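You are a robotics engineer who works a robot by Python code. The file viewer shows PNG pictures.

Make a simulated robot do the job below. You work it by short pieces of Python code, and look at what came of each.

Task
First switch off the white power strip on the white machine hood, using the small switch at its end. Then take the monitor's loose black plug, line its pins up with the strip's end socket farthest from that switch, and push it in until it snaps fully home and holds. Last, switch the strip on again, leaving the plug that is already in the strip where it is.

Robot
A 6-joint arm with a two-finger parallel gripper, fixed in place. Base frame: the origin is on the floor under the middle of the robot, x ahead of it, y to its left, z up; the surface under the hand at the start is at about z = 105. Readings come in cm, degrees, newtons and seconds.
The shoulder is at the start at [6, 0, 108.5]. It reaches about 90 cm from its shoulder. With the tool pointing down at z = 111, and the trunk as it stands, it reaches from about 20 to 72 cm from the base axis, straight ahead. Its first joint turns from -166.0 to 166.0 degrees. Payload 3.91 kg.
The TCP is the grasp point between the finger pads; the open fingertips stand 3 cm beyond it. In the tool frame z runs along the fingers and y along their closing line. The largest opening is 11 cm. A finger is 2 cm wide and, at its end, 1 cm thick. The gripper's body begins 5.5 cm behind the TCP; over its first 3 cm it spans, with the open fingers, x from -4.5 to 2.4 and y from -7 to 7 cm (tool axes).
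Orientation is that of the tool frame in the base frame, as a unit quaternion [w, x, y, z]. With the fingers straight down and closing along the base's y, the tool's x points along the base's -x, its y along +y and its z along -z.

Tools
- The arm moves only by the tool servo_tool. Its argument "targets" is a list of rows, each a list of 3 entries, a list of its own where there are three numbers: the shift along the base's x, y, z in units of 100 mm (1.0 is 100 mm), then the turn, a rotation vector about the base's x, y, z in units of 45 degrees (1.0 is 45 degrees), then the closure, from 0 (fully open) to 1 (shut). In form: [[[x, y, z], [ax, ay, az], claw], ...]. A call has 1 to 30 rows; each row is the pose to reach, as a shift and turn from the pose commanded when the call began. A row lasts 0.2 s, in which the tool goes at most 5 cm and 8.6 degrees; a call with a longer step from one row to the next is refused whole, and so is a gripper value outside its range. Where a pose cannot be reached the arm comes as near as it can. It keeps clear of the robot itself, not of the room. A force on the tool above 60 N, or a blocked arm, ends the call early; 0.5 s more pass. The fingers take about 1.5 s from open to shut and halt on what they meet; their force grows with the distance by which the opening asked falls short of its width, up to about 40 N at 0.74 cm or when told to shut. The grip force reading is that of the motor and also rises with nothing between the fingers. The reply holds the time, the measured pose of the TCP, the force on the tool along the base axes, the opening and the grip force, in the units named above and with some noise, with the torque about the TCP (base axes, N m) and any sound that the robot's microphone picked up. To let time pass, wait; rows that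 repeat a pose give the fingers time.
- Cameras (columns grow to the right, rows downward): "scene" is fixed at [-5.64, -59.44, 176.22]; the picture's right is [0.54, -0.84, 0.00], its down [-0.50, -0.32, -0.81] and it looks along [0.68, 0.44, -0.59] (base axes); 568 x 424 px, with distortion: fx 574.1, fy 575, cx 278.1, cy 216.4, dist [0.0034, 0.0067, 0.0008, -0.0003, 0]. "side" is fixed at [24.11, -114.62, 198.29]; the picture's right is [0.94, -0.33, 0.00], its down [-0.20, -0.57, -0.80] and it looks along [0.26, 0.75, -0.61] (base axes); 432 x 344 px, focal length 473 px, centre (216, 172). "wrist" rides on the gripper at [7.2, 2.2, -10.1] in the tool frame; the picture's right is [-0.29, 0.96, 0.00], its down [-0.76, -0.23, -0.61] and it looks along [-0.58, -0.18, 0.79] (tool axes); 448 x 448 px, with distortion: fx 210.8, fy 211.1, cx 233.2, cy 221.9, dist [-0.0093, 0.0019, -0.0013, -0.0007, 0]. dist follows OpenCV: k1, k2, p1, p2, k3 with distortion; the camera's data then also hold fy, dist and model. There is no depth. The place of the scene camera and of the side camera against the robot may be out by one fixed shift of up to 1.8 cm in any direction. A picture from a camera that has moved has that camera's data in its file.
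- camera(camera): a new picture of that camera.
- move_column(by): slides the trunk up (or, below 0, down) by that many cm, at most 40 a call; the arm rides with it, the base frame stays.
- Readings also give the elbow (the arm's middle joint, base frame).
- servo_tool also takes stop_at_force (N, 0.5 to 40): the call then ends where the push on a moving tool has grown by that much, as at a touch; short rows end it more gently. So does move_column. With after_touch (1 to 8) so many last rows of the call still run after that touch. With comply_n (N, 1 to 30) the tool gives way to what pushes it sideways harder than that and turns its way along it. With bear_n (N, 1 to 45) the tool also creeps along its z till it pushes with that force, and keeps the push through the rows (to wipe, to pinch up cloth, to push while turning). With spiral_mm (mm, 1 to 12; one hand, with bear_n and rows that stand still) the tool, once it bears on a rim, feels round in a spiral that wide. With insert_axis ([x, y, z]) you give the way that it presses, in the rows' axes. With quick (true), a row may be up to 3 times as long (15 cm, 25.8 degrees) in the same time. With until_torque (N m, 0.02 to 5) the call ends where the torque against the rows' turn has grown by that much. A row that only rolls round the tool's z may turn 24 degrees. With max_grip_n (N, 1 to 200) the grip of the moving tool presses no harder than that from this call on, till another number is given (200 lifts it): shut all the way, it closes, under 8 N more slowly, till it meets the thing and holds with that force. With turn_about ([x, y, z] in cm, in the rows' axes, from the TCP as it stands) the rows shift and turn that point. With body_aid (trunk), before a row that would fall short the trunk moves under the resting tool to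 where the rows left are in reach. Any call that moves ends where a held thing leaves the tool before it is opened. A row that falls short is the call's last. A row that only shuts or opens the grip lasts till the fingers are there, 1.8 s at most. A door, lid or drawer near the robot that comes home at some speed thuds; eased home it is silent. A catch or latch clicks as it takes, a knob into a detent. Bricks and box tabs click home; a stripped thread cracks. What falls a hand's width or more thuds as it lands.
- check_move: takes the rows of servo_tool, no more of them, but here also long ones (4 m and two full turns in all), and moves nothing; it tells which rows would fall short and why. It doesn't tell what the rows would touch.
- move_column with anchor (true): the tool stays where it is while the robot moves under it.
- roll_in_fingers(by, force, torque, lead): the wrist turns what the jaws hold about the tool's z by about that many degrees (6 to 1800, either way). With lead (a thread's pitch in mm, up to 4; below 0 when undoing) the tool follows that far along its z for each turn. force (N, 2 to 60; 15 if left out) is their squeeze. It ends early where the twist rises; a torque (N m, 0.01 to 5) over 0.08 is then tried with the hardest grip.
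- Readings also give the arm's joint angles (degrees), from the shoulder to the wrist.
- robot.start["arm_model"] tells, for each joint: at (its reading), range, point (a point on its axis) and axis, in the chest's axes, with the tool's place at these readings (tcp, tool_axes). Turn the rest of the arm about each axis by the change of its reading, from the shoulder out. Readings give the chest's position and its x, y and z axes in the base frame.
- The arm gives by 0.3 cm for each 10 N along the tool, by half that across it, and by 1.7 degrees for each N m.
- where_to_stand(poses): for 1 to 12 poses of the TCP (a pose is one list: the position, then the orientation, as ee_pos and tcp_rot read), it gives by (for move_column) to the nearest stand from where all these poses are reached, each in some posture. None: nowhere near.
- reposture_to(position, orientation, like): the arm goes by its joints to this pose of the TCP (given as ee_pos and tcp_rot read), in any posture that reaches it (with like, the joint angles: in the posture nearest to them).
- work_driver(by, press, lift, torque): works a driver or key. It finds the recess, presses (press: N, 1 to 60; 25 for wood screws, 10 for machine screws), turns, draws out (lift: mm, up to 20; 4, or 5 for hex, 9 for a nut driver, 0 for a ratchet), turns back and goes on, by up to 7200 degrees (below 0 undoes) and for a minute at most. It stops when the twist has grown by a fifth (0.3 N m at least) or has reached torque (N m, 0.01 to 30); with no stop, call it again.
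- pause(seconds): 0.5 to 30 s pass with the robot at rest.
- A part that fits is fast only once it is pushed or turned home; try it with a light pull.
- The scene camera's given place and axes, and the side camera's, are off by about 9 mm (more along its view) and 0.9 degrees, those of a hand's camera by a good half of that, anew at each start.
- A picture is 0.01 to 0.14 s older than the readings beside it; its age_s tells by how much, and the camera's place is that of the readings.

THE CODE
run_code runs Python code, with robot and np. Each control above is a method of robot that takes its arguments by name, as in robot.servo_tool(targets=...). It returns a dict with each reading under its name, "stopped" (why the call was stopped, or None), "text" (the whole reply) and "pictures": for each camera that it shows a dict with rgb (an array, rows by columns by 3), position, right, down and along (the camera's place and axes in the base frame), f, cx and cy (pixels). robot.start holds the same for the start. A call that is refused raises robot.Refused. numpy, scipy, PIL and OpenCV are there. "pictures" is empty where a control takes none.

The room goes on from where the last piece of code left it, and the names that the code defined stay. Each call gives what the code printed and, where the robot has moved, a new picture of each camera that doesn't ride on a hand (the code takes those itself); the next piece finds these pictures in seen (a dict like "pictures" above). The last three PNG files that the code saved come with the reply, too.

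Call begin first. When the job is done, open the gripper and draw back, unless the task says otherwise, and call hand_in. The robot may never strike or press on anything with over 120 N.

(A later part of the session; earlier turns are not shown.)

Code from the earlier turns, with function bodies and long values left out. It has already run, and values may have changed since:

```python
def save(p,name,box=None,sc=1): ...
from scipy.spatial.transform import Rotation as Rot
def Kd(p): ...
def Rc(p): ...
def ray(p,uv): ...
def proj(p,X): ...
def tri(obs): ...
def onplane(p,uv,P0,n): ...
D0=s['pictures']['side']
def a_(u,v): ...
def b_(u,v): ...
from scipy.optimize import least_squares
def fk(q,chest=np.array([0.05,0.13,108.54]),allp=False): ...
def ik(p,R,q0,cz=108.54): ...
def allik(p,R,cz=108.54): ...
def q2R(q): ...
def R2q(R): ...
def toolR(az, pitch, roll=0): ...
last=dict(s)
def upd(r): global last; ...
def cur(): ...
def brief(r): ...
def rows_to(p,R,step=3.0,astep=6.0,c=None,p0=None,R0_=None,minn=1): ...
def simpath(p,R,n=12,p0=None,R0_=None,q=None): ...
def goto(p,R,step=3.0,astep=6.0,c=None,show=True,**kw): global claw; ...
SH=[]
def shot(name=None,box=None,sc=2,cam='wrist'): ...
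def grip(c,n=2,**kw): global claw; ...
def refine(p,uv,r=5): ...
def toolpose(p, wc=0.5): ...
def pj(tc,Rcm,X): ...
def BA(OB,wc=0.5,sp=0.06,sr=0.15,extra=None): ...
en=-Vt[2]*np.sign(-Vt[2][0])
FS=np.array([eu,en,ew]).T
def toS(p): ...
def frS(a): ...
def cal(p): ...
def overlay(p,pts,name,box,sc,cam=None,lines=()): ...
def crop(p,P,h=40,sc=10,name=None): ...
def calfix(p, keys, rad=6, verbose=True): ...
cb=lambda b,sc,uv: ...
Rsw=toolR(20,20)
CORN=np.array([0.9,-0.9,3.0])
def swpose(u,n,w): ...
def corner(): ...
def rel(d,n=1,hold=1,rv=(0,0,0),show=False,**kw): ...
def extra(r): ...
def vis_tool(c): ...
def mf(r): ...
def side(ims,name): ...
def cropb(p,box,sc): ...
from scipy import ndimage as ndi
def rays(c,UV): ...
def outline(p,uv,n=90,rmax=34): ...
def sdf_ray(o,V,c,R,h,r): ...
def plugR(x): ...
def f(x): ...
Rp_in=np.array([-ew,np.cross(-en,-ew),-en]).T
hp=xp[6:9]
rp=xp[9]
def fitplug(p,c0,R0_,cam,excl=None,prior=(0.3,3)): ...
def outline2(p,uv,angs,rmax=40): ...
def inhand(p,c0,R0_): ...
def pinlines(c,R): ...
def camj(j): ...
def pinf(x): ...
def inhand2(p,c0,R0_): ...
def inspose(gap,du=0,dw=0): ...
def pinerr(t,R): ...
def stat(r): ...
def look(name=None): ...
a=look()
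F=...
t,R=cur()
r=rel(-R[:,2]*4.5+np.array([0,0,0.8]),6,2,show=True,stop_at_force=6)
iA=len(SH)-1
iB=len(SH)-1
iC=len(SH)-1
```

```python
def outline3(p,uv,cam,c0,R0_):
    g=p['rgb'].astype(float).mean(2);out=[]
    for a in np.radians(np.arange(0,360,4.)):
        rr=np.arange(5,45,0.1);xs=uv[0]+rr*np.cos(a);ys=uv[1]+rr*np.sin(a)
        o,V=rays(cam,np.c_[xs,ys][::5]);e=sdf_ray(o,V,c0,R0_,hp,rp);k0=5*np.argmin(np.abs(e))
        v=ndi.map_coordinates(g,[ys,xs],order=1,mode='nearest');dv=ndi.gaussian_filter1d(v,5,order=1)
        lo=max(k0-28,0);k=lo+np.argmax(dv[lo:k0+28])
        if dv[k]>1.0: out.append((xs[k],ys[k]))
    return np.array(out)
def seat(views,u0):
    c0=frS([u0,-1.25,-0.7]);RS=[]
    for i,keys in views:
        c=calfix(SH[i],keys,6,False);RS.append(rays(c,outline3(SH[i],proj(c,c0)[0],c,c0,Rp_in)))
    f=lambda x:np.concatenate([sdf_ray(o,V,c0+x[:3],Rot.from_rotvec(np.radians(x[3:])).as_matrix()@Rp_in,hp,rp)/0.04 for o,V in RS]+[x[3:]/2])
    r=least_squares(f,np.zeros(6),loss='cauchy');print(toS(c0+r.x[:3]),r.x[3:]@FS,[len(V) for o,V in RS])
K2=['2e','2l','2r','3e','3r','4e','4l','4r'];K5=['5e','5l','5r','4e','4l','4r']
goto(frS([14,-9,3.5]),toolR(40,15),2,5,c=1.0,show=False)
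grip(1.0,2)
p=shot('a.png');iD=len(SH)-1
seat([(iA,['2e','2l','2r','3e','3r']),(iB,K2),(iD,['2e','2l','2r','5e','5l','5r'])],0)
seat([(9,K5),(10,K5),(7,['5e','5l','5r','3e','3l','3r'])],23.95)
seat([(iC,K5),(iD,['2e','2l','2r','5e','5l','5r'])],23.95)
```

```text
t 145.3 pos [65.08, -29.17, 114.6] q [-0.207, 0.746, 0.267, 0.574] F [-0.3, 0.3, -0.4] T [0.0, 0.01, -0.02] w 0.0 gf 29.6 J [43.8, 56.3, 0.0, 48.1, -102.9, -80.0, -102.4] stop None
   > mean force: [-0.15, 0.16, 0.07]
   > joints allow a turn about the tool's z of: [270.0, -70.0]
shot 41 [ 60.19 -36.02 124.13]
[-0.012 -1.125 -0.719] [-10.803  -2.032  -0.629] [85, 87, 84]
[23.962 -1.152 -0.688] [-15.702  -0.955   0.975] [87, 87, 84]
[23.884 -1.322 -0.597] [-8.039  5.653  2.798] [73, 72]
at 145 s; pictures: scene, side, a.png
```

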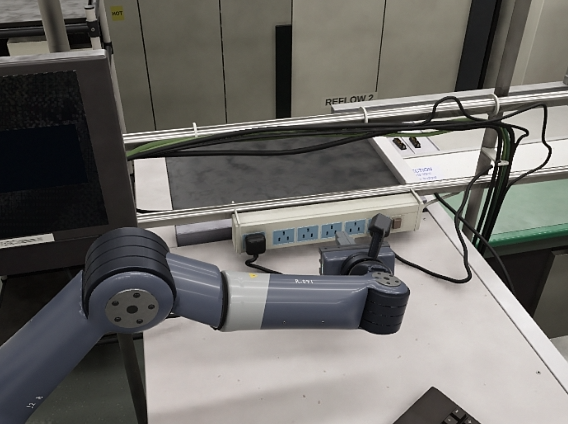

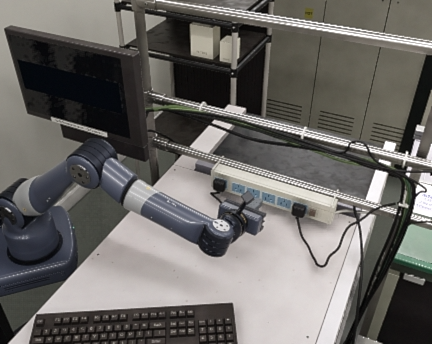

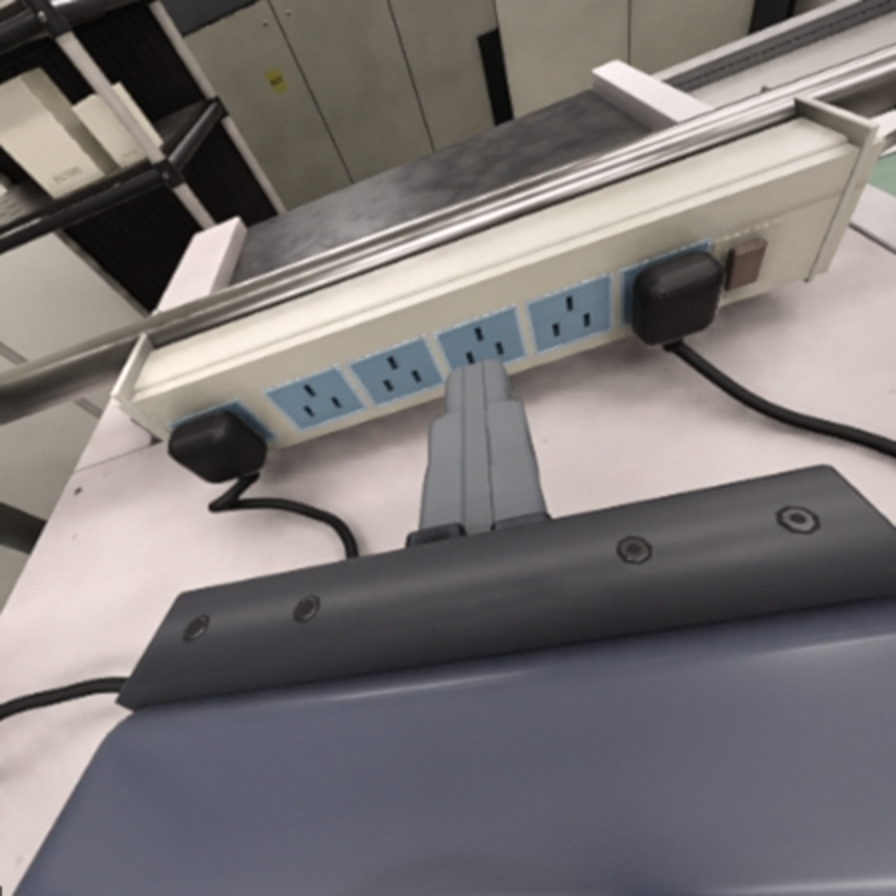

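```python
print(robot.check_move(targets=rows_to(swpose(27.0,-5.0,2.0),Rsw,2,5))['text'])
goto(swpose(27.0,-5.0,2.0),Rsw,2,5)
goto(swpose(27.65,-2.1,-1.1),Rsw,1,5)
p=shot('a.png');c=calfix(p,K5,7);t,R=vis_tool(c);vc=toS(t+R@CORN);print(corner(),vc)
```

```text
every row is in reach
t 147.2 pos [74.46, -37.5, 112.93] q [-0.099, 0.807, 0.143, 0.564] F [0.3, 0.2, 0.3] T [-0.01, 0.01, -0.03] w 0.0 gf 29.3 J [41.2, 70.1, 0.0, 21.1, -112.1, -62.7, -80.7] stop None
   > joints allow a turn about the tool's z of: [250.0, -90.0]
t 148.7 pos [76.83, -35.64, 109.8] q [-0.099, 0.807, 0.144, 0.564] F [-0.1, 0.0, -0.1] T [0.0, 0.01, -0.02] w 0.0 gf 29.8 J [38.7, 73.6, 0.0, 19.3, -111.5, -59.8, -81.6] stop None
   > joints allow a turn about the tool's z of: [250.0, -90.0]
shot 42 [ 70.91 -40.11 120.01]
fix [('5e', [-1.4, -0.2]), ('5l', [-1.2, -0.1]), ('5r', [-1.5, -0.3]), ('4e', [-1.5, -0.1]), ('4l', [-1.0, 0.0]), ('4r', [-1.2, -0.1])] [ 0.012 -0.068 -0.028 -0.02   0.045 -0.048] 2.9
[27.514 -2.08  -1.162] [27.585 -2.156 -1.23 ]
at 149 s; pictures: scene, side, a.png
```

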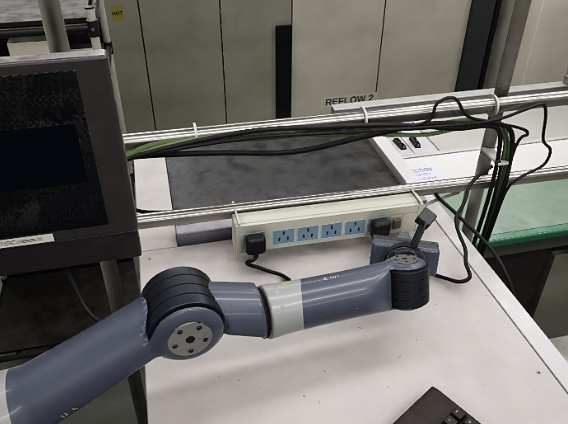

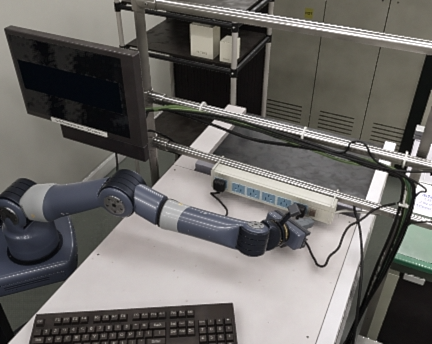

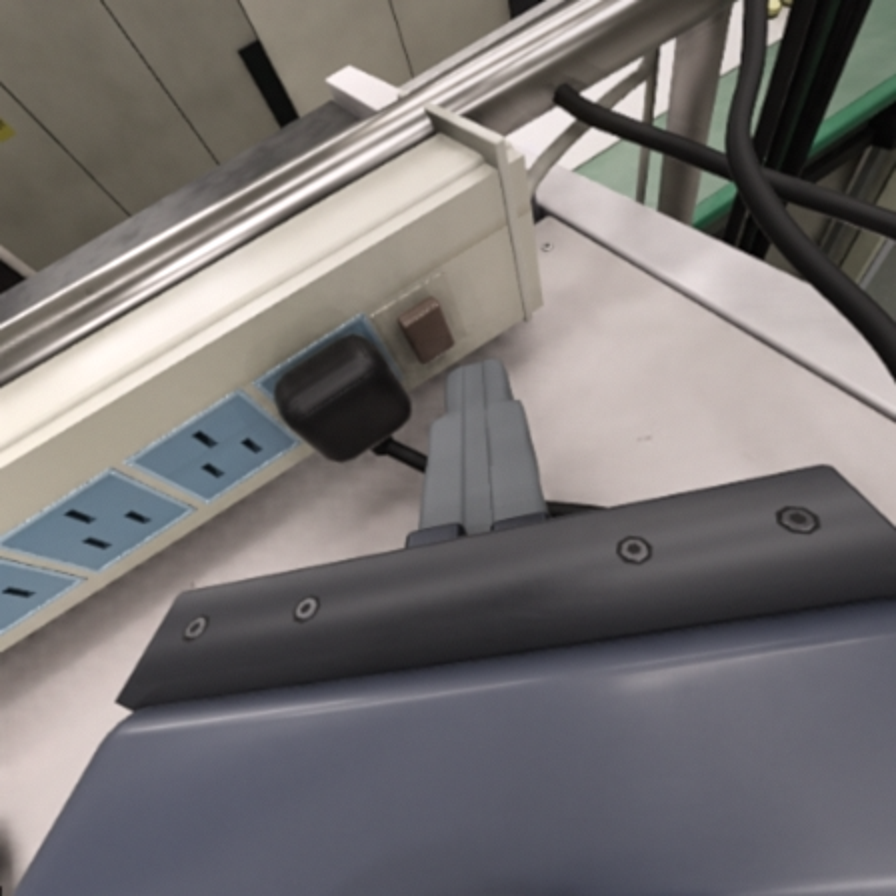

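```python
r=rel(FS@(np.array([27.68,-1.0,-1.2])-vc),3,2);print(corner(),mf(r)@FS,extra(r))
heard=[]
for i in range(18):
    r=rel(en*0.1,1,3);F=mf(r)@FS;ex=[e for e in extra(r) if not e.startswith('mean force')];heard+=ex;print(corner(),F,ex)
    if F[1]<-5.3: break
p=shot();crop(p,frS([27.75,-.5,-.8]),30,12,'a.png')
r=rel(-en*2.5,4,2);print(corner(),mf(r)@FS,extra(r),heard)
```

```text
[27.643 -0.85  -1.163] [-0.044  0.255  0.108] ['mean force: [0.15, 0.21, 0.11]']
[27.642 -0.779 -1.113] [-0.178  0.177  0.075] []
[27.619 -0.701 -1.024] [ 0.039 -0.107 -0.179] []
[27.52  -0.636 -1.086] [-0.559 -1.223 -0.059] []
[27.527 -0.629 -1.085] [-0.736 -2.042  0.179] []
[27.644 -0.519 -1.085] [-0.229 -2.911 -1.647] ['heard: click']
[27.644 -0.505 -1.085] [-0.069 -2.96  -1.513] []
[27.644 -0.477 -1.085] [ 0.555 -3.113 -0.368] []
[27.59  -0.426 -1.108] [-0.212 -3.489 -1.195] []
[27.59  -0.37  -1.108] [-0.122 -4.636 -1.49 ] []
[27.595 -0.356 -1.116] [-0.199 -5.629 -0.368] []
shot 43 [ 72.23 -38.85 120.1 ]
box (196, 150, 256, 210) 12
[27.586 -2.527 -1.14 ] [ 0.693 -0.094 -0.324] ['mean force: [0.42, -0.55, -0.34]'] ['heard: click']
at 160 s; pictures: scene, side, a.png
```

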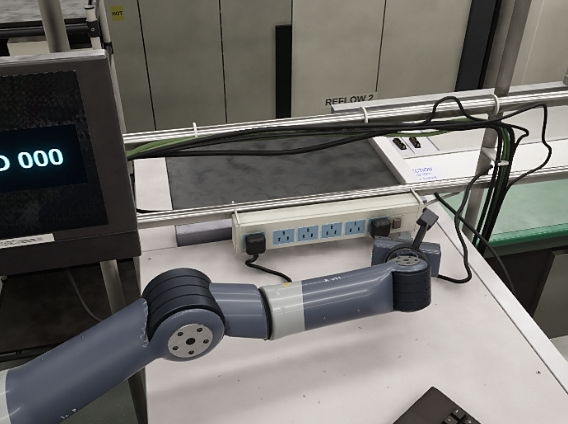

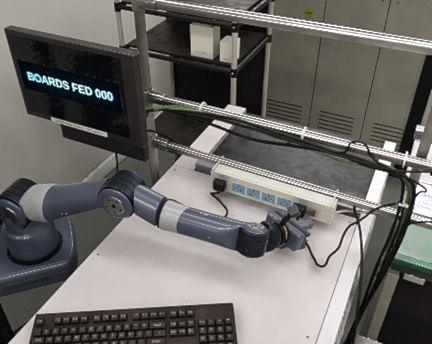

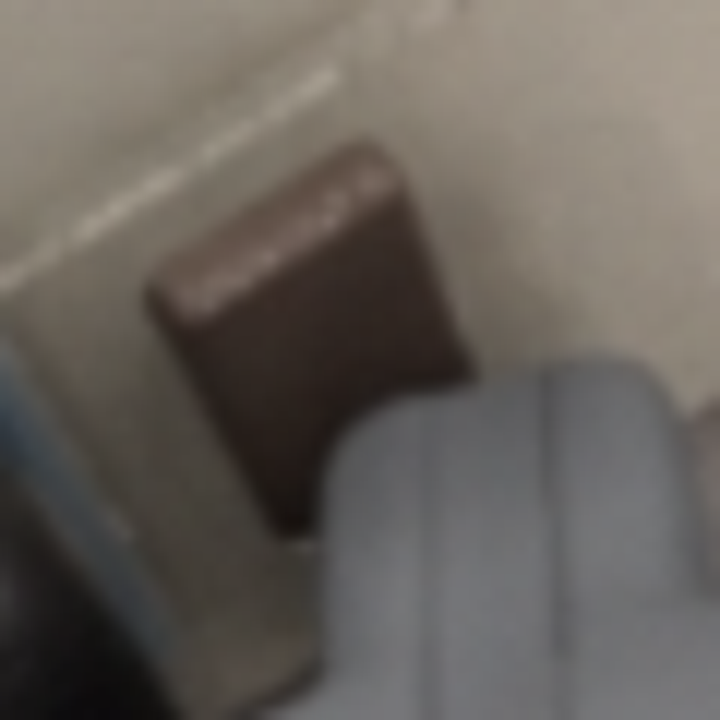

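```python
goto(swpose(26.0,-7.0,3.5),Rsw,2,5,show=False);print(extra(last))
goto(np.array([60,-35,124.]),toolR(20,28),3,5,show=False);print(extra(last))
goto(np.array([45,-38,130.]),toolR(15,35),3,5,c=0.0)
r=upd(robot.pause(seconds=3));brief(r)
sc=robot.camera(camera='scene')['pictures']['scene'];sd=robot.camera(camera='side')['pictures']['side']
side([cropb(D0,(180,140,360,290),3),cropb(sd,(180,140,360,290),3)],'a.png')
shot('b.png')
```

```text
[]
[]
t 165.4 pos [44.93, -37.94, 129.97] q [-0.06, 0.88, 0.115, 0.458] F [0.3, 0.3, 0.0] T [0.04, 0.01, -0.03] w 10.96 gf 0.1 J [61.7, 27.7, 0.0, 57.8, -126.4, -81.7, -78.6] stop None
   > joints allow a turn about the tool's z of: [250.0, -90.0]
t 168.4 pos [44.93, -37.94, 129.97] q [-0.06, 0.88, 0.115, 0.458] F [-0.5, 0.4, -0.4] T [0.01, -0.04, -0.03] w 10.96 gf 0.1 J [61.7, 27.7, 0.0, 57.8, -126.4, -81.7, -78.6] stop None
   > mean force: [-0.06, -0.04, 0.12]
shot 44 [ 41.44 -41.1  141.65]
at 168 s; pictures: scene, side, a.png, b.png
```

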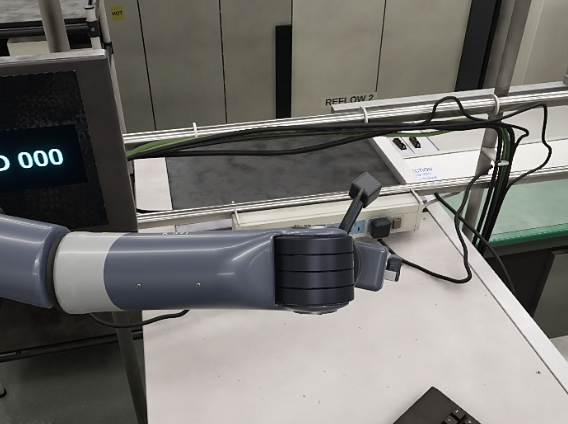

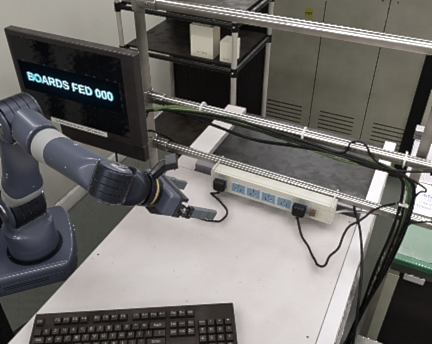

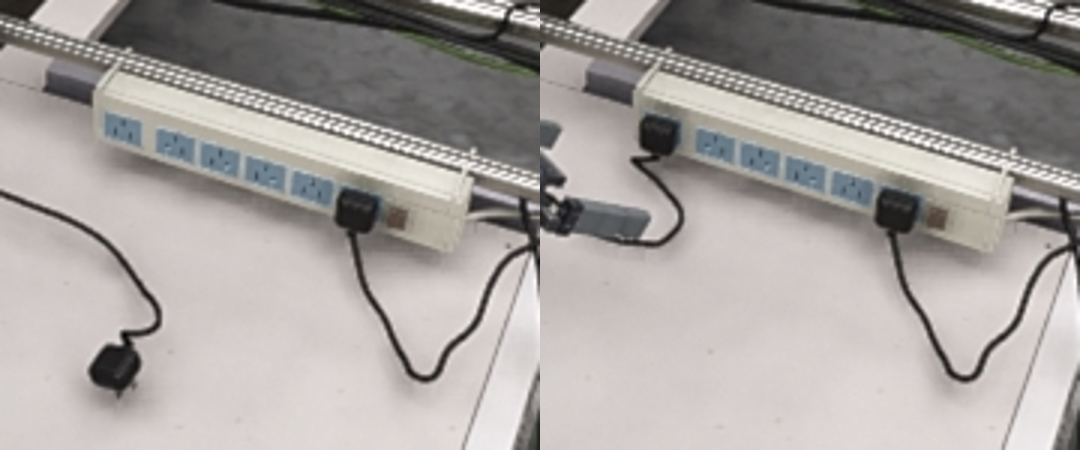

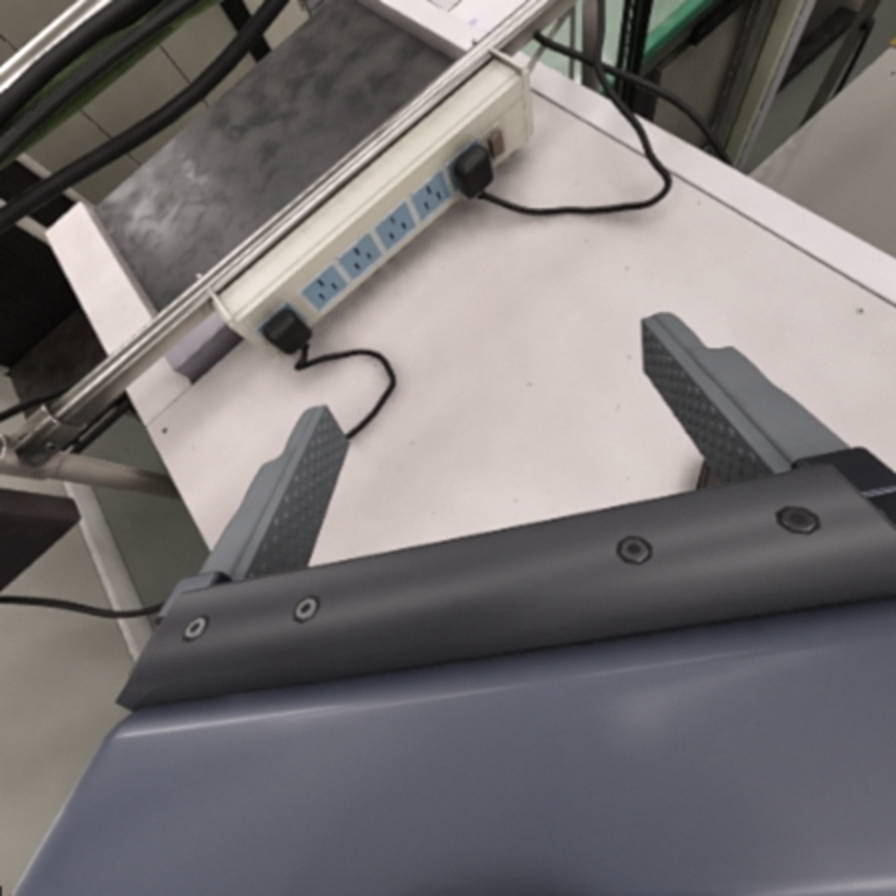

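Request:
hand_in()

```text
Handed in.
```

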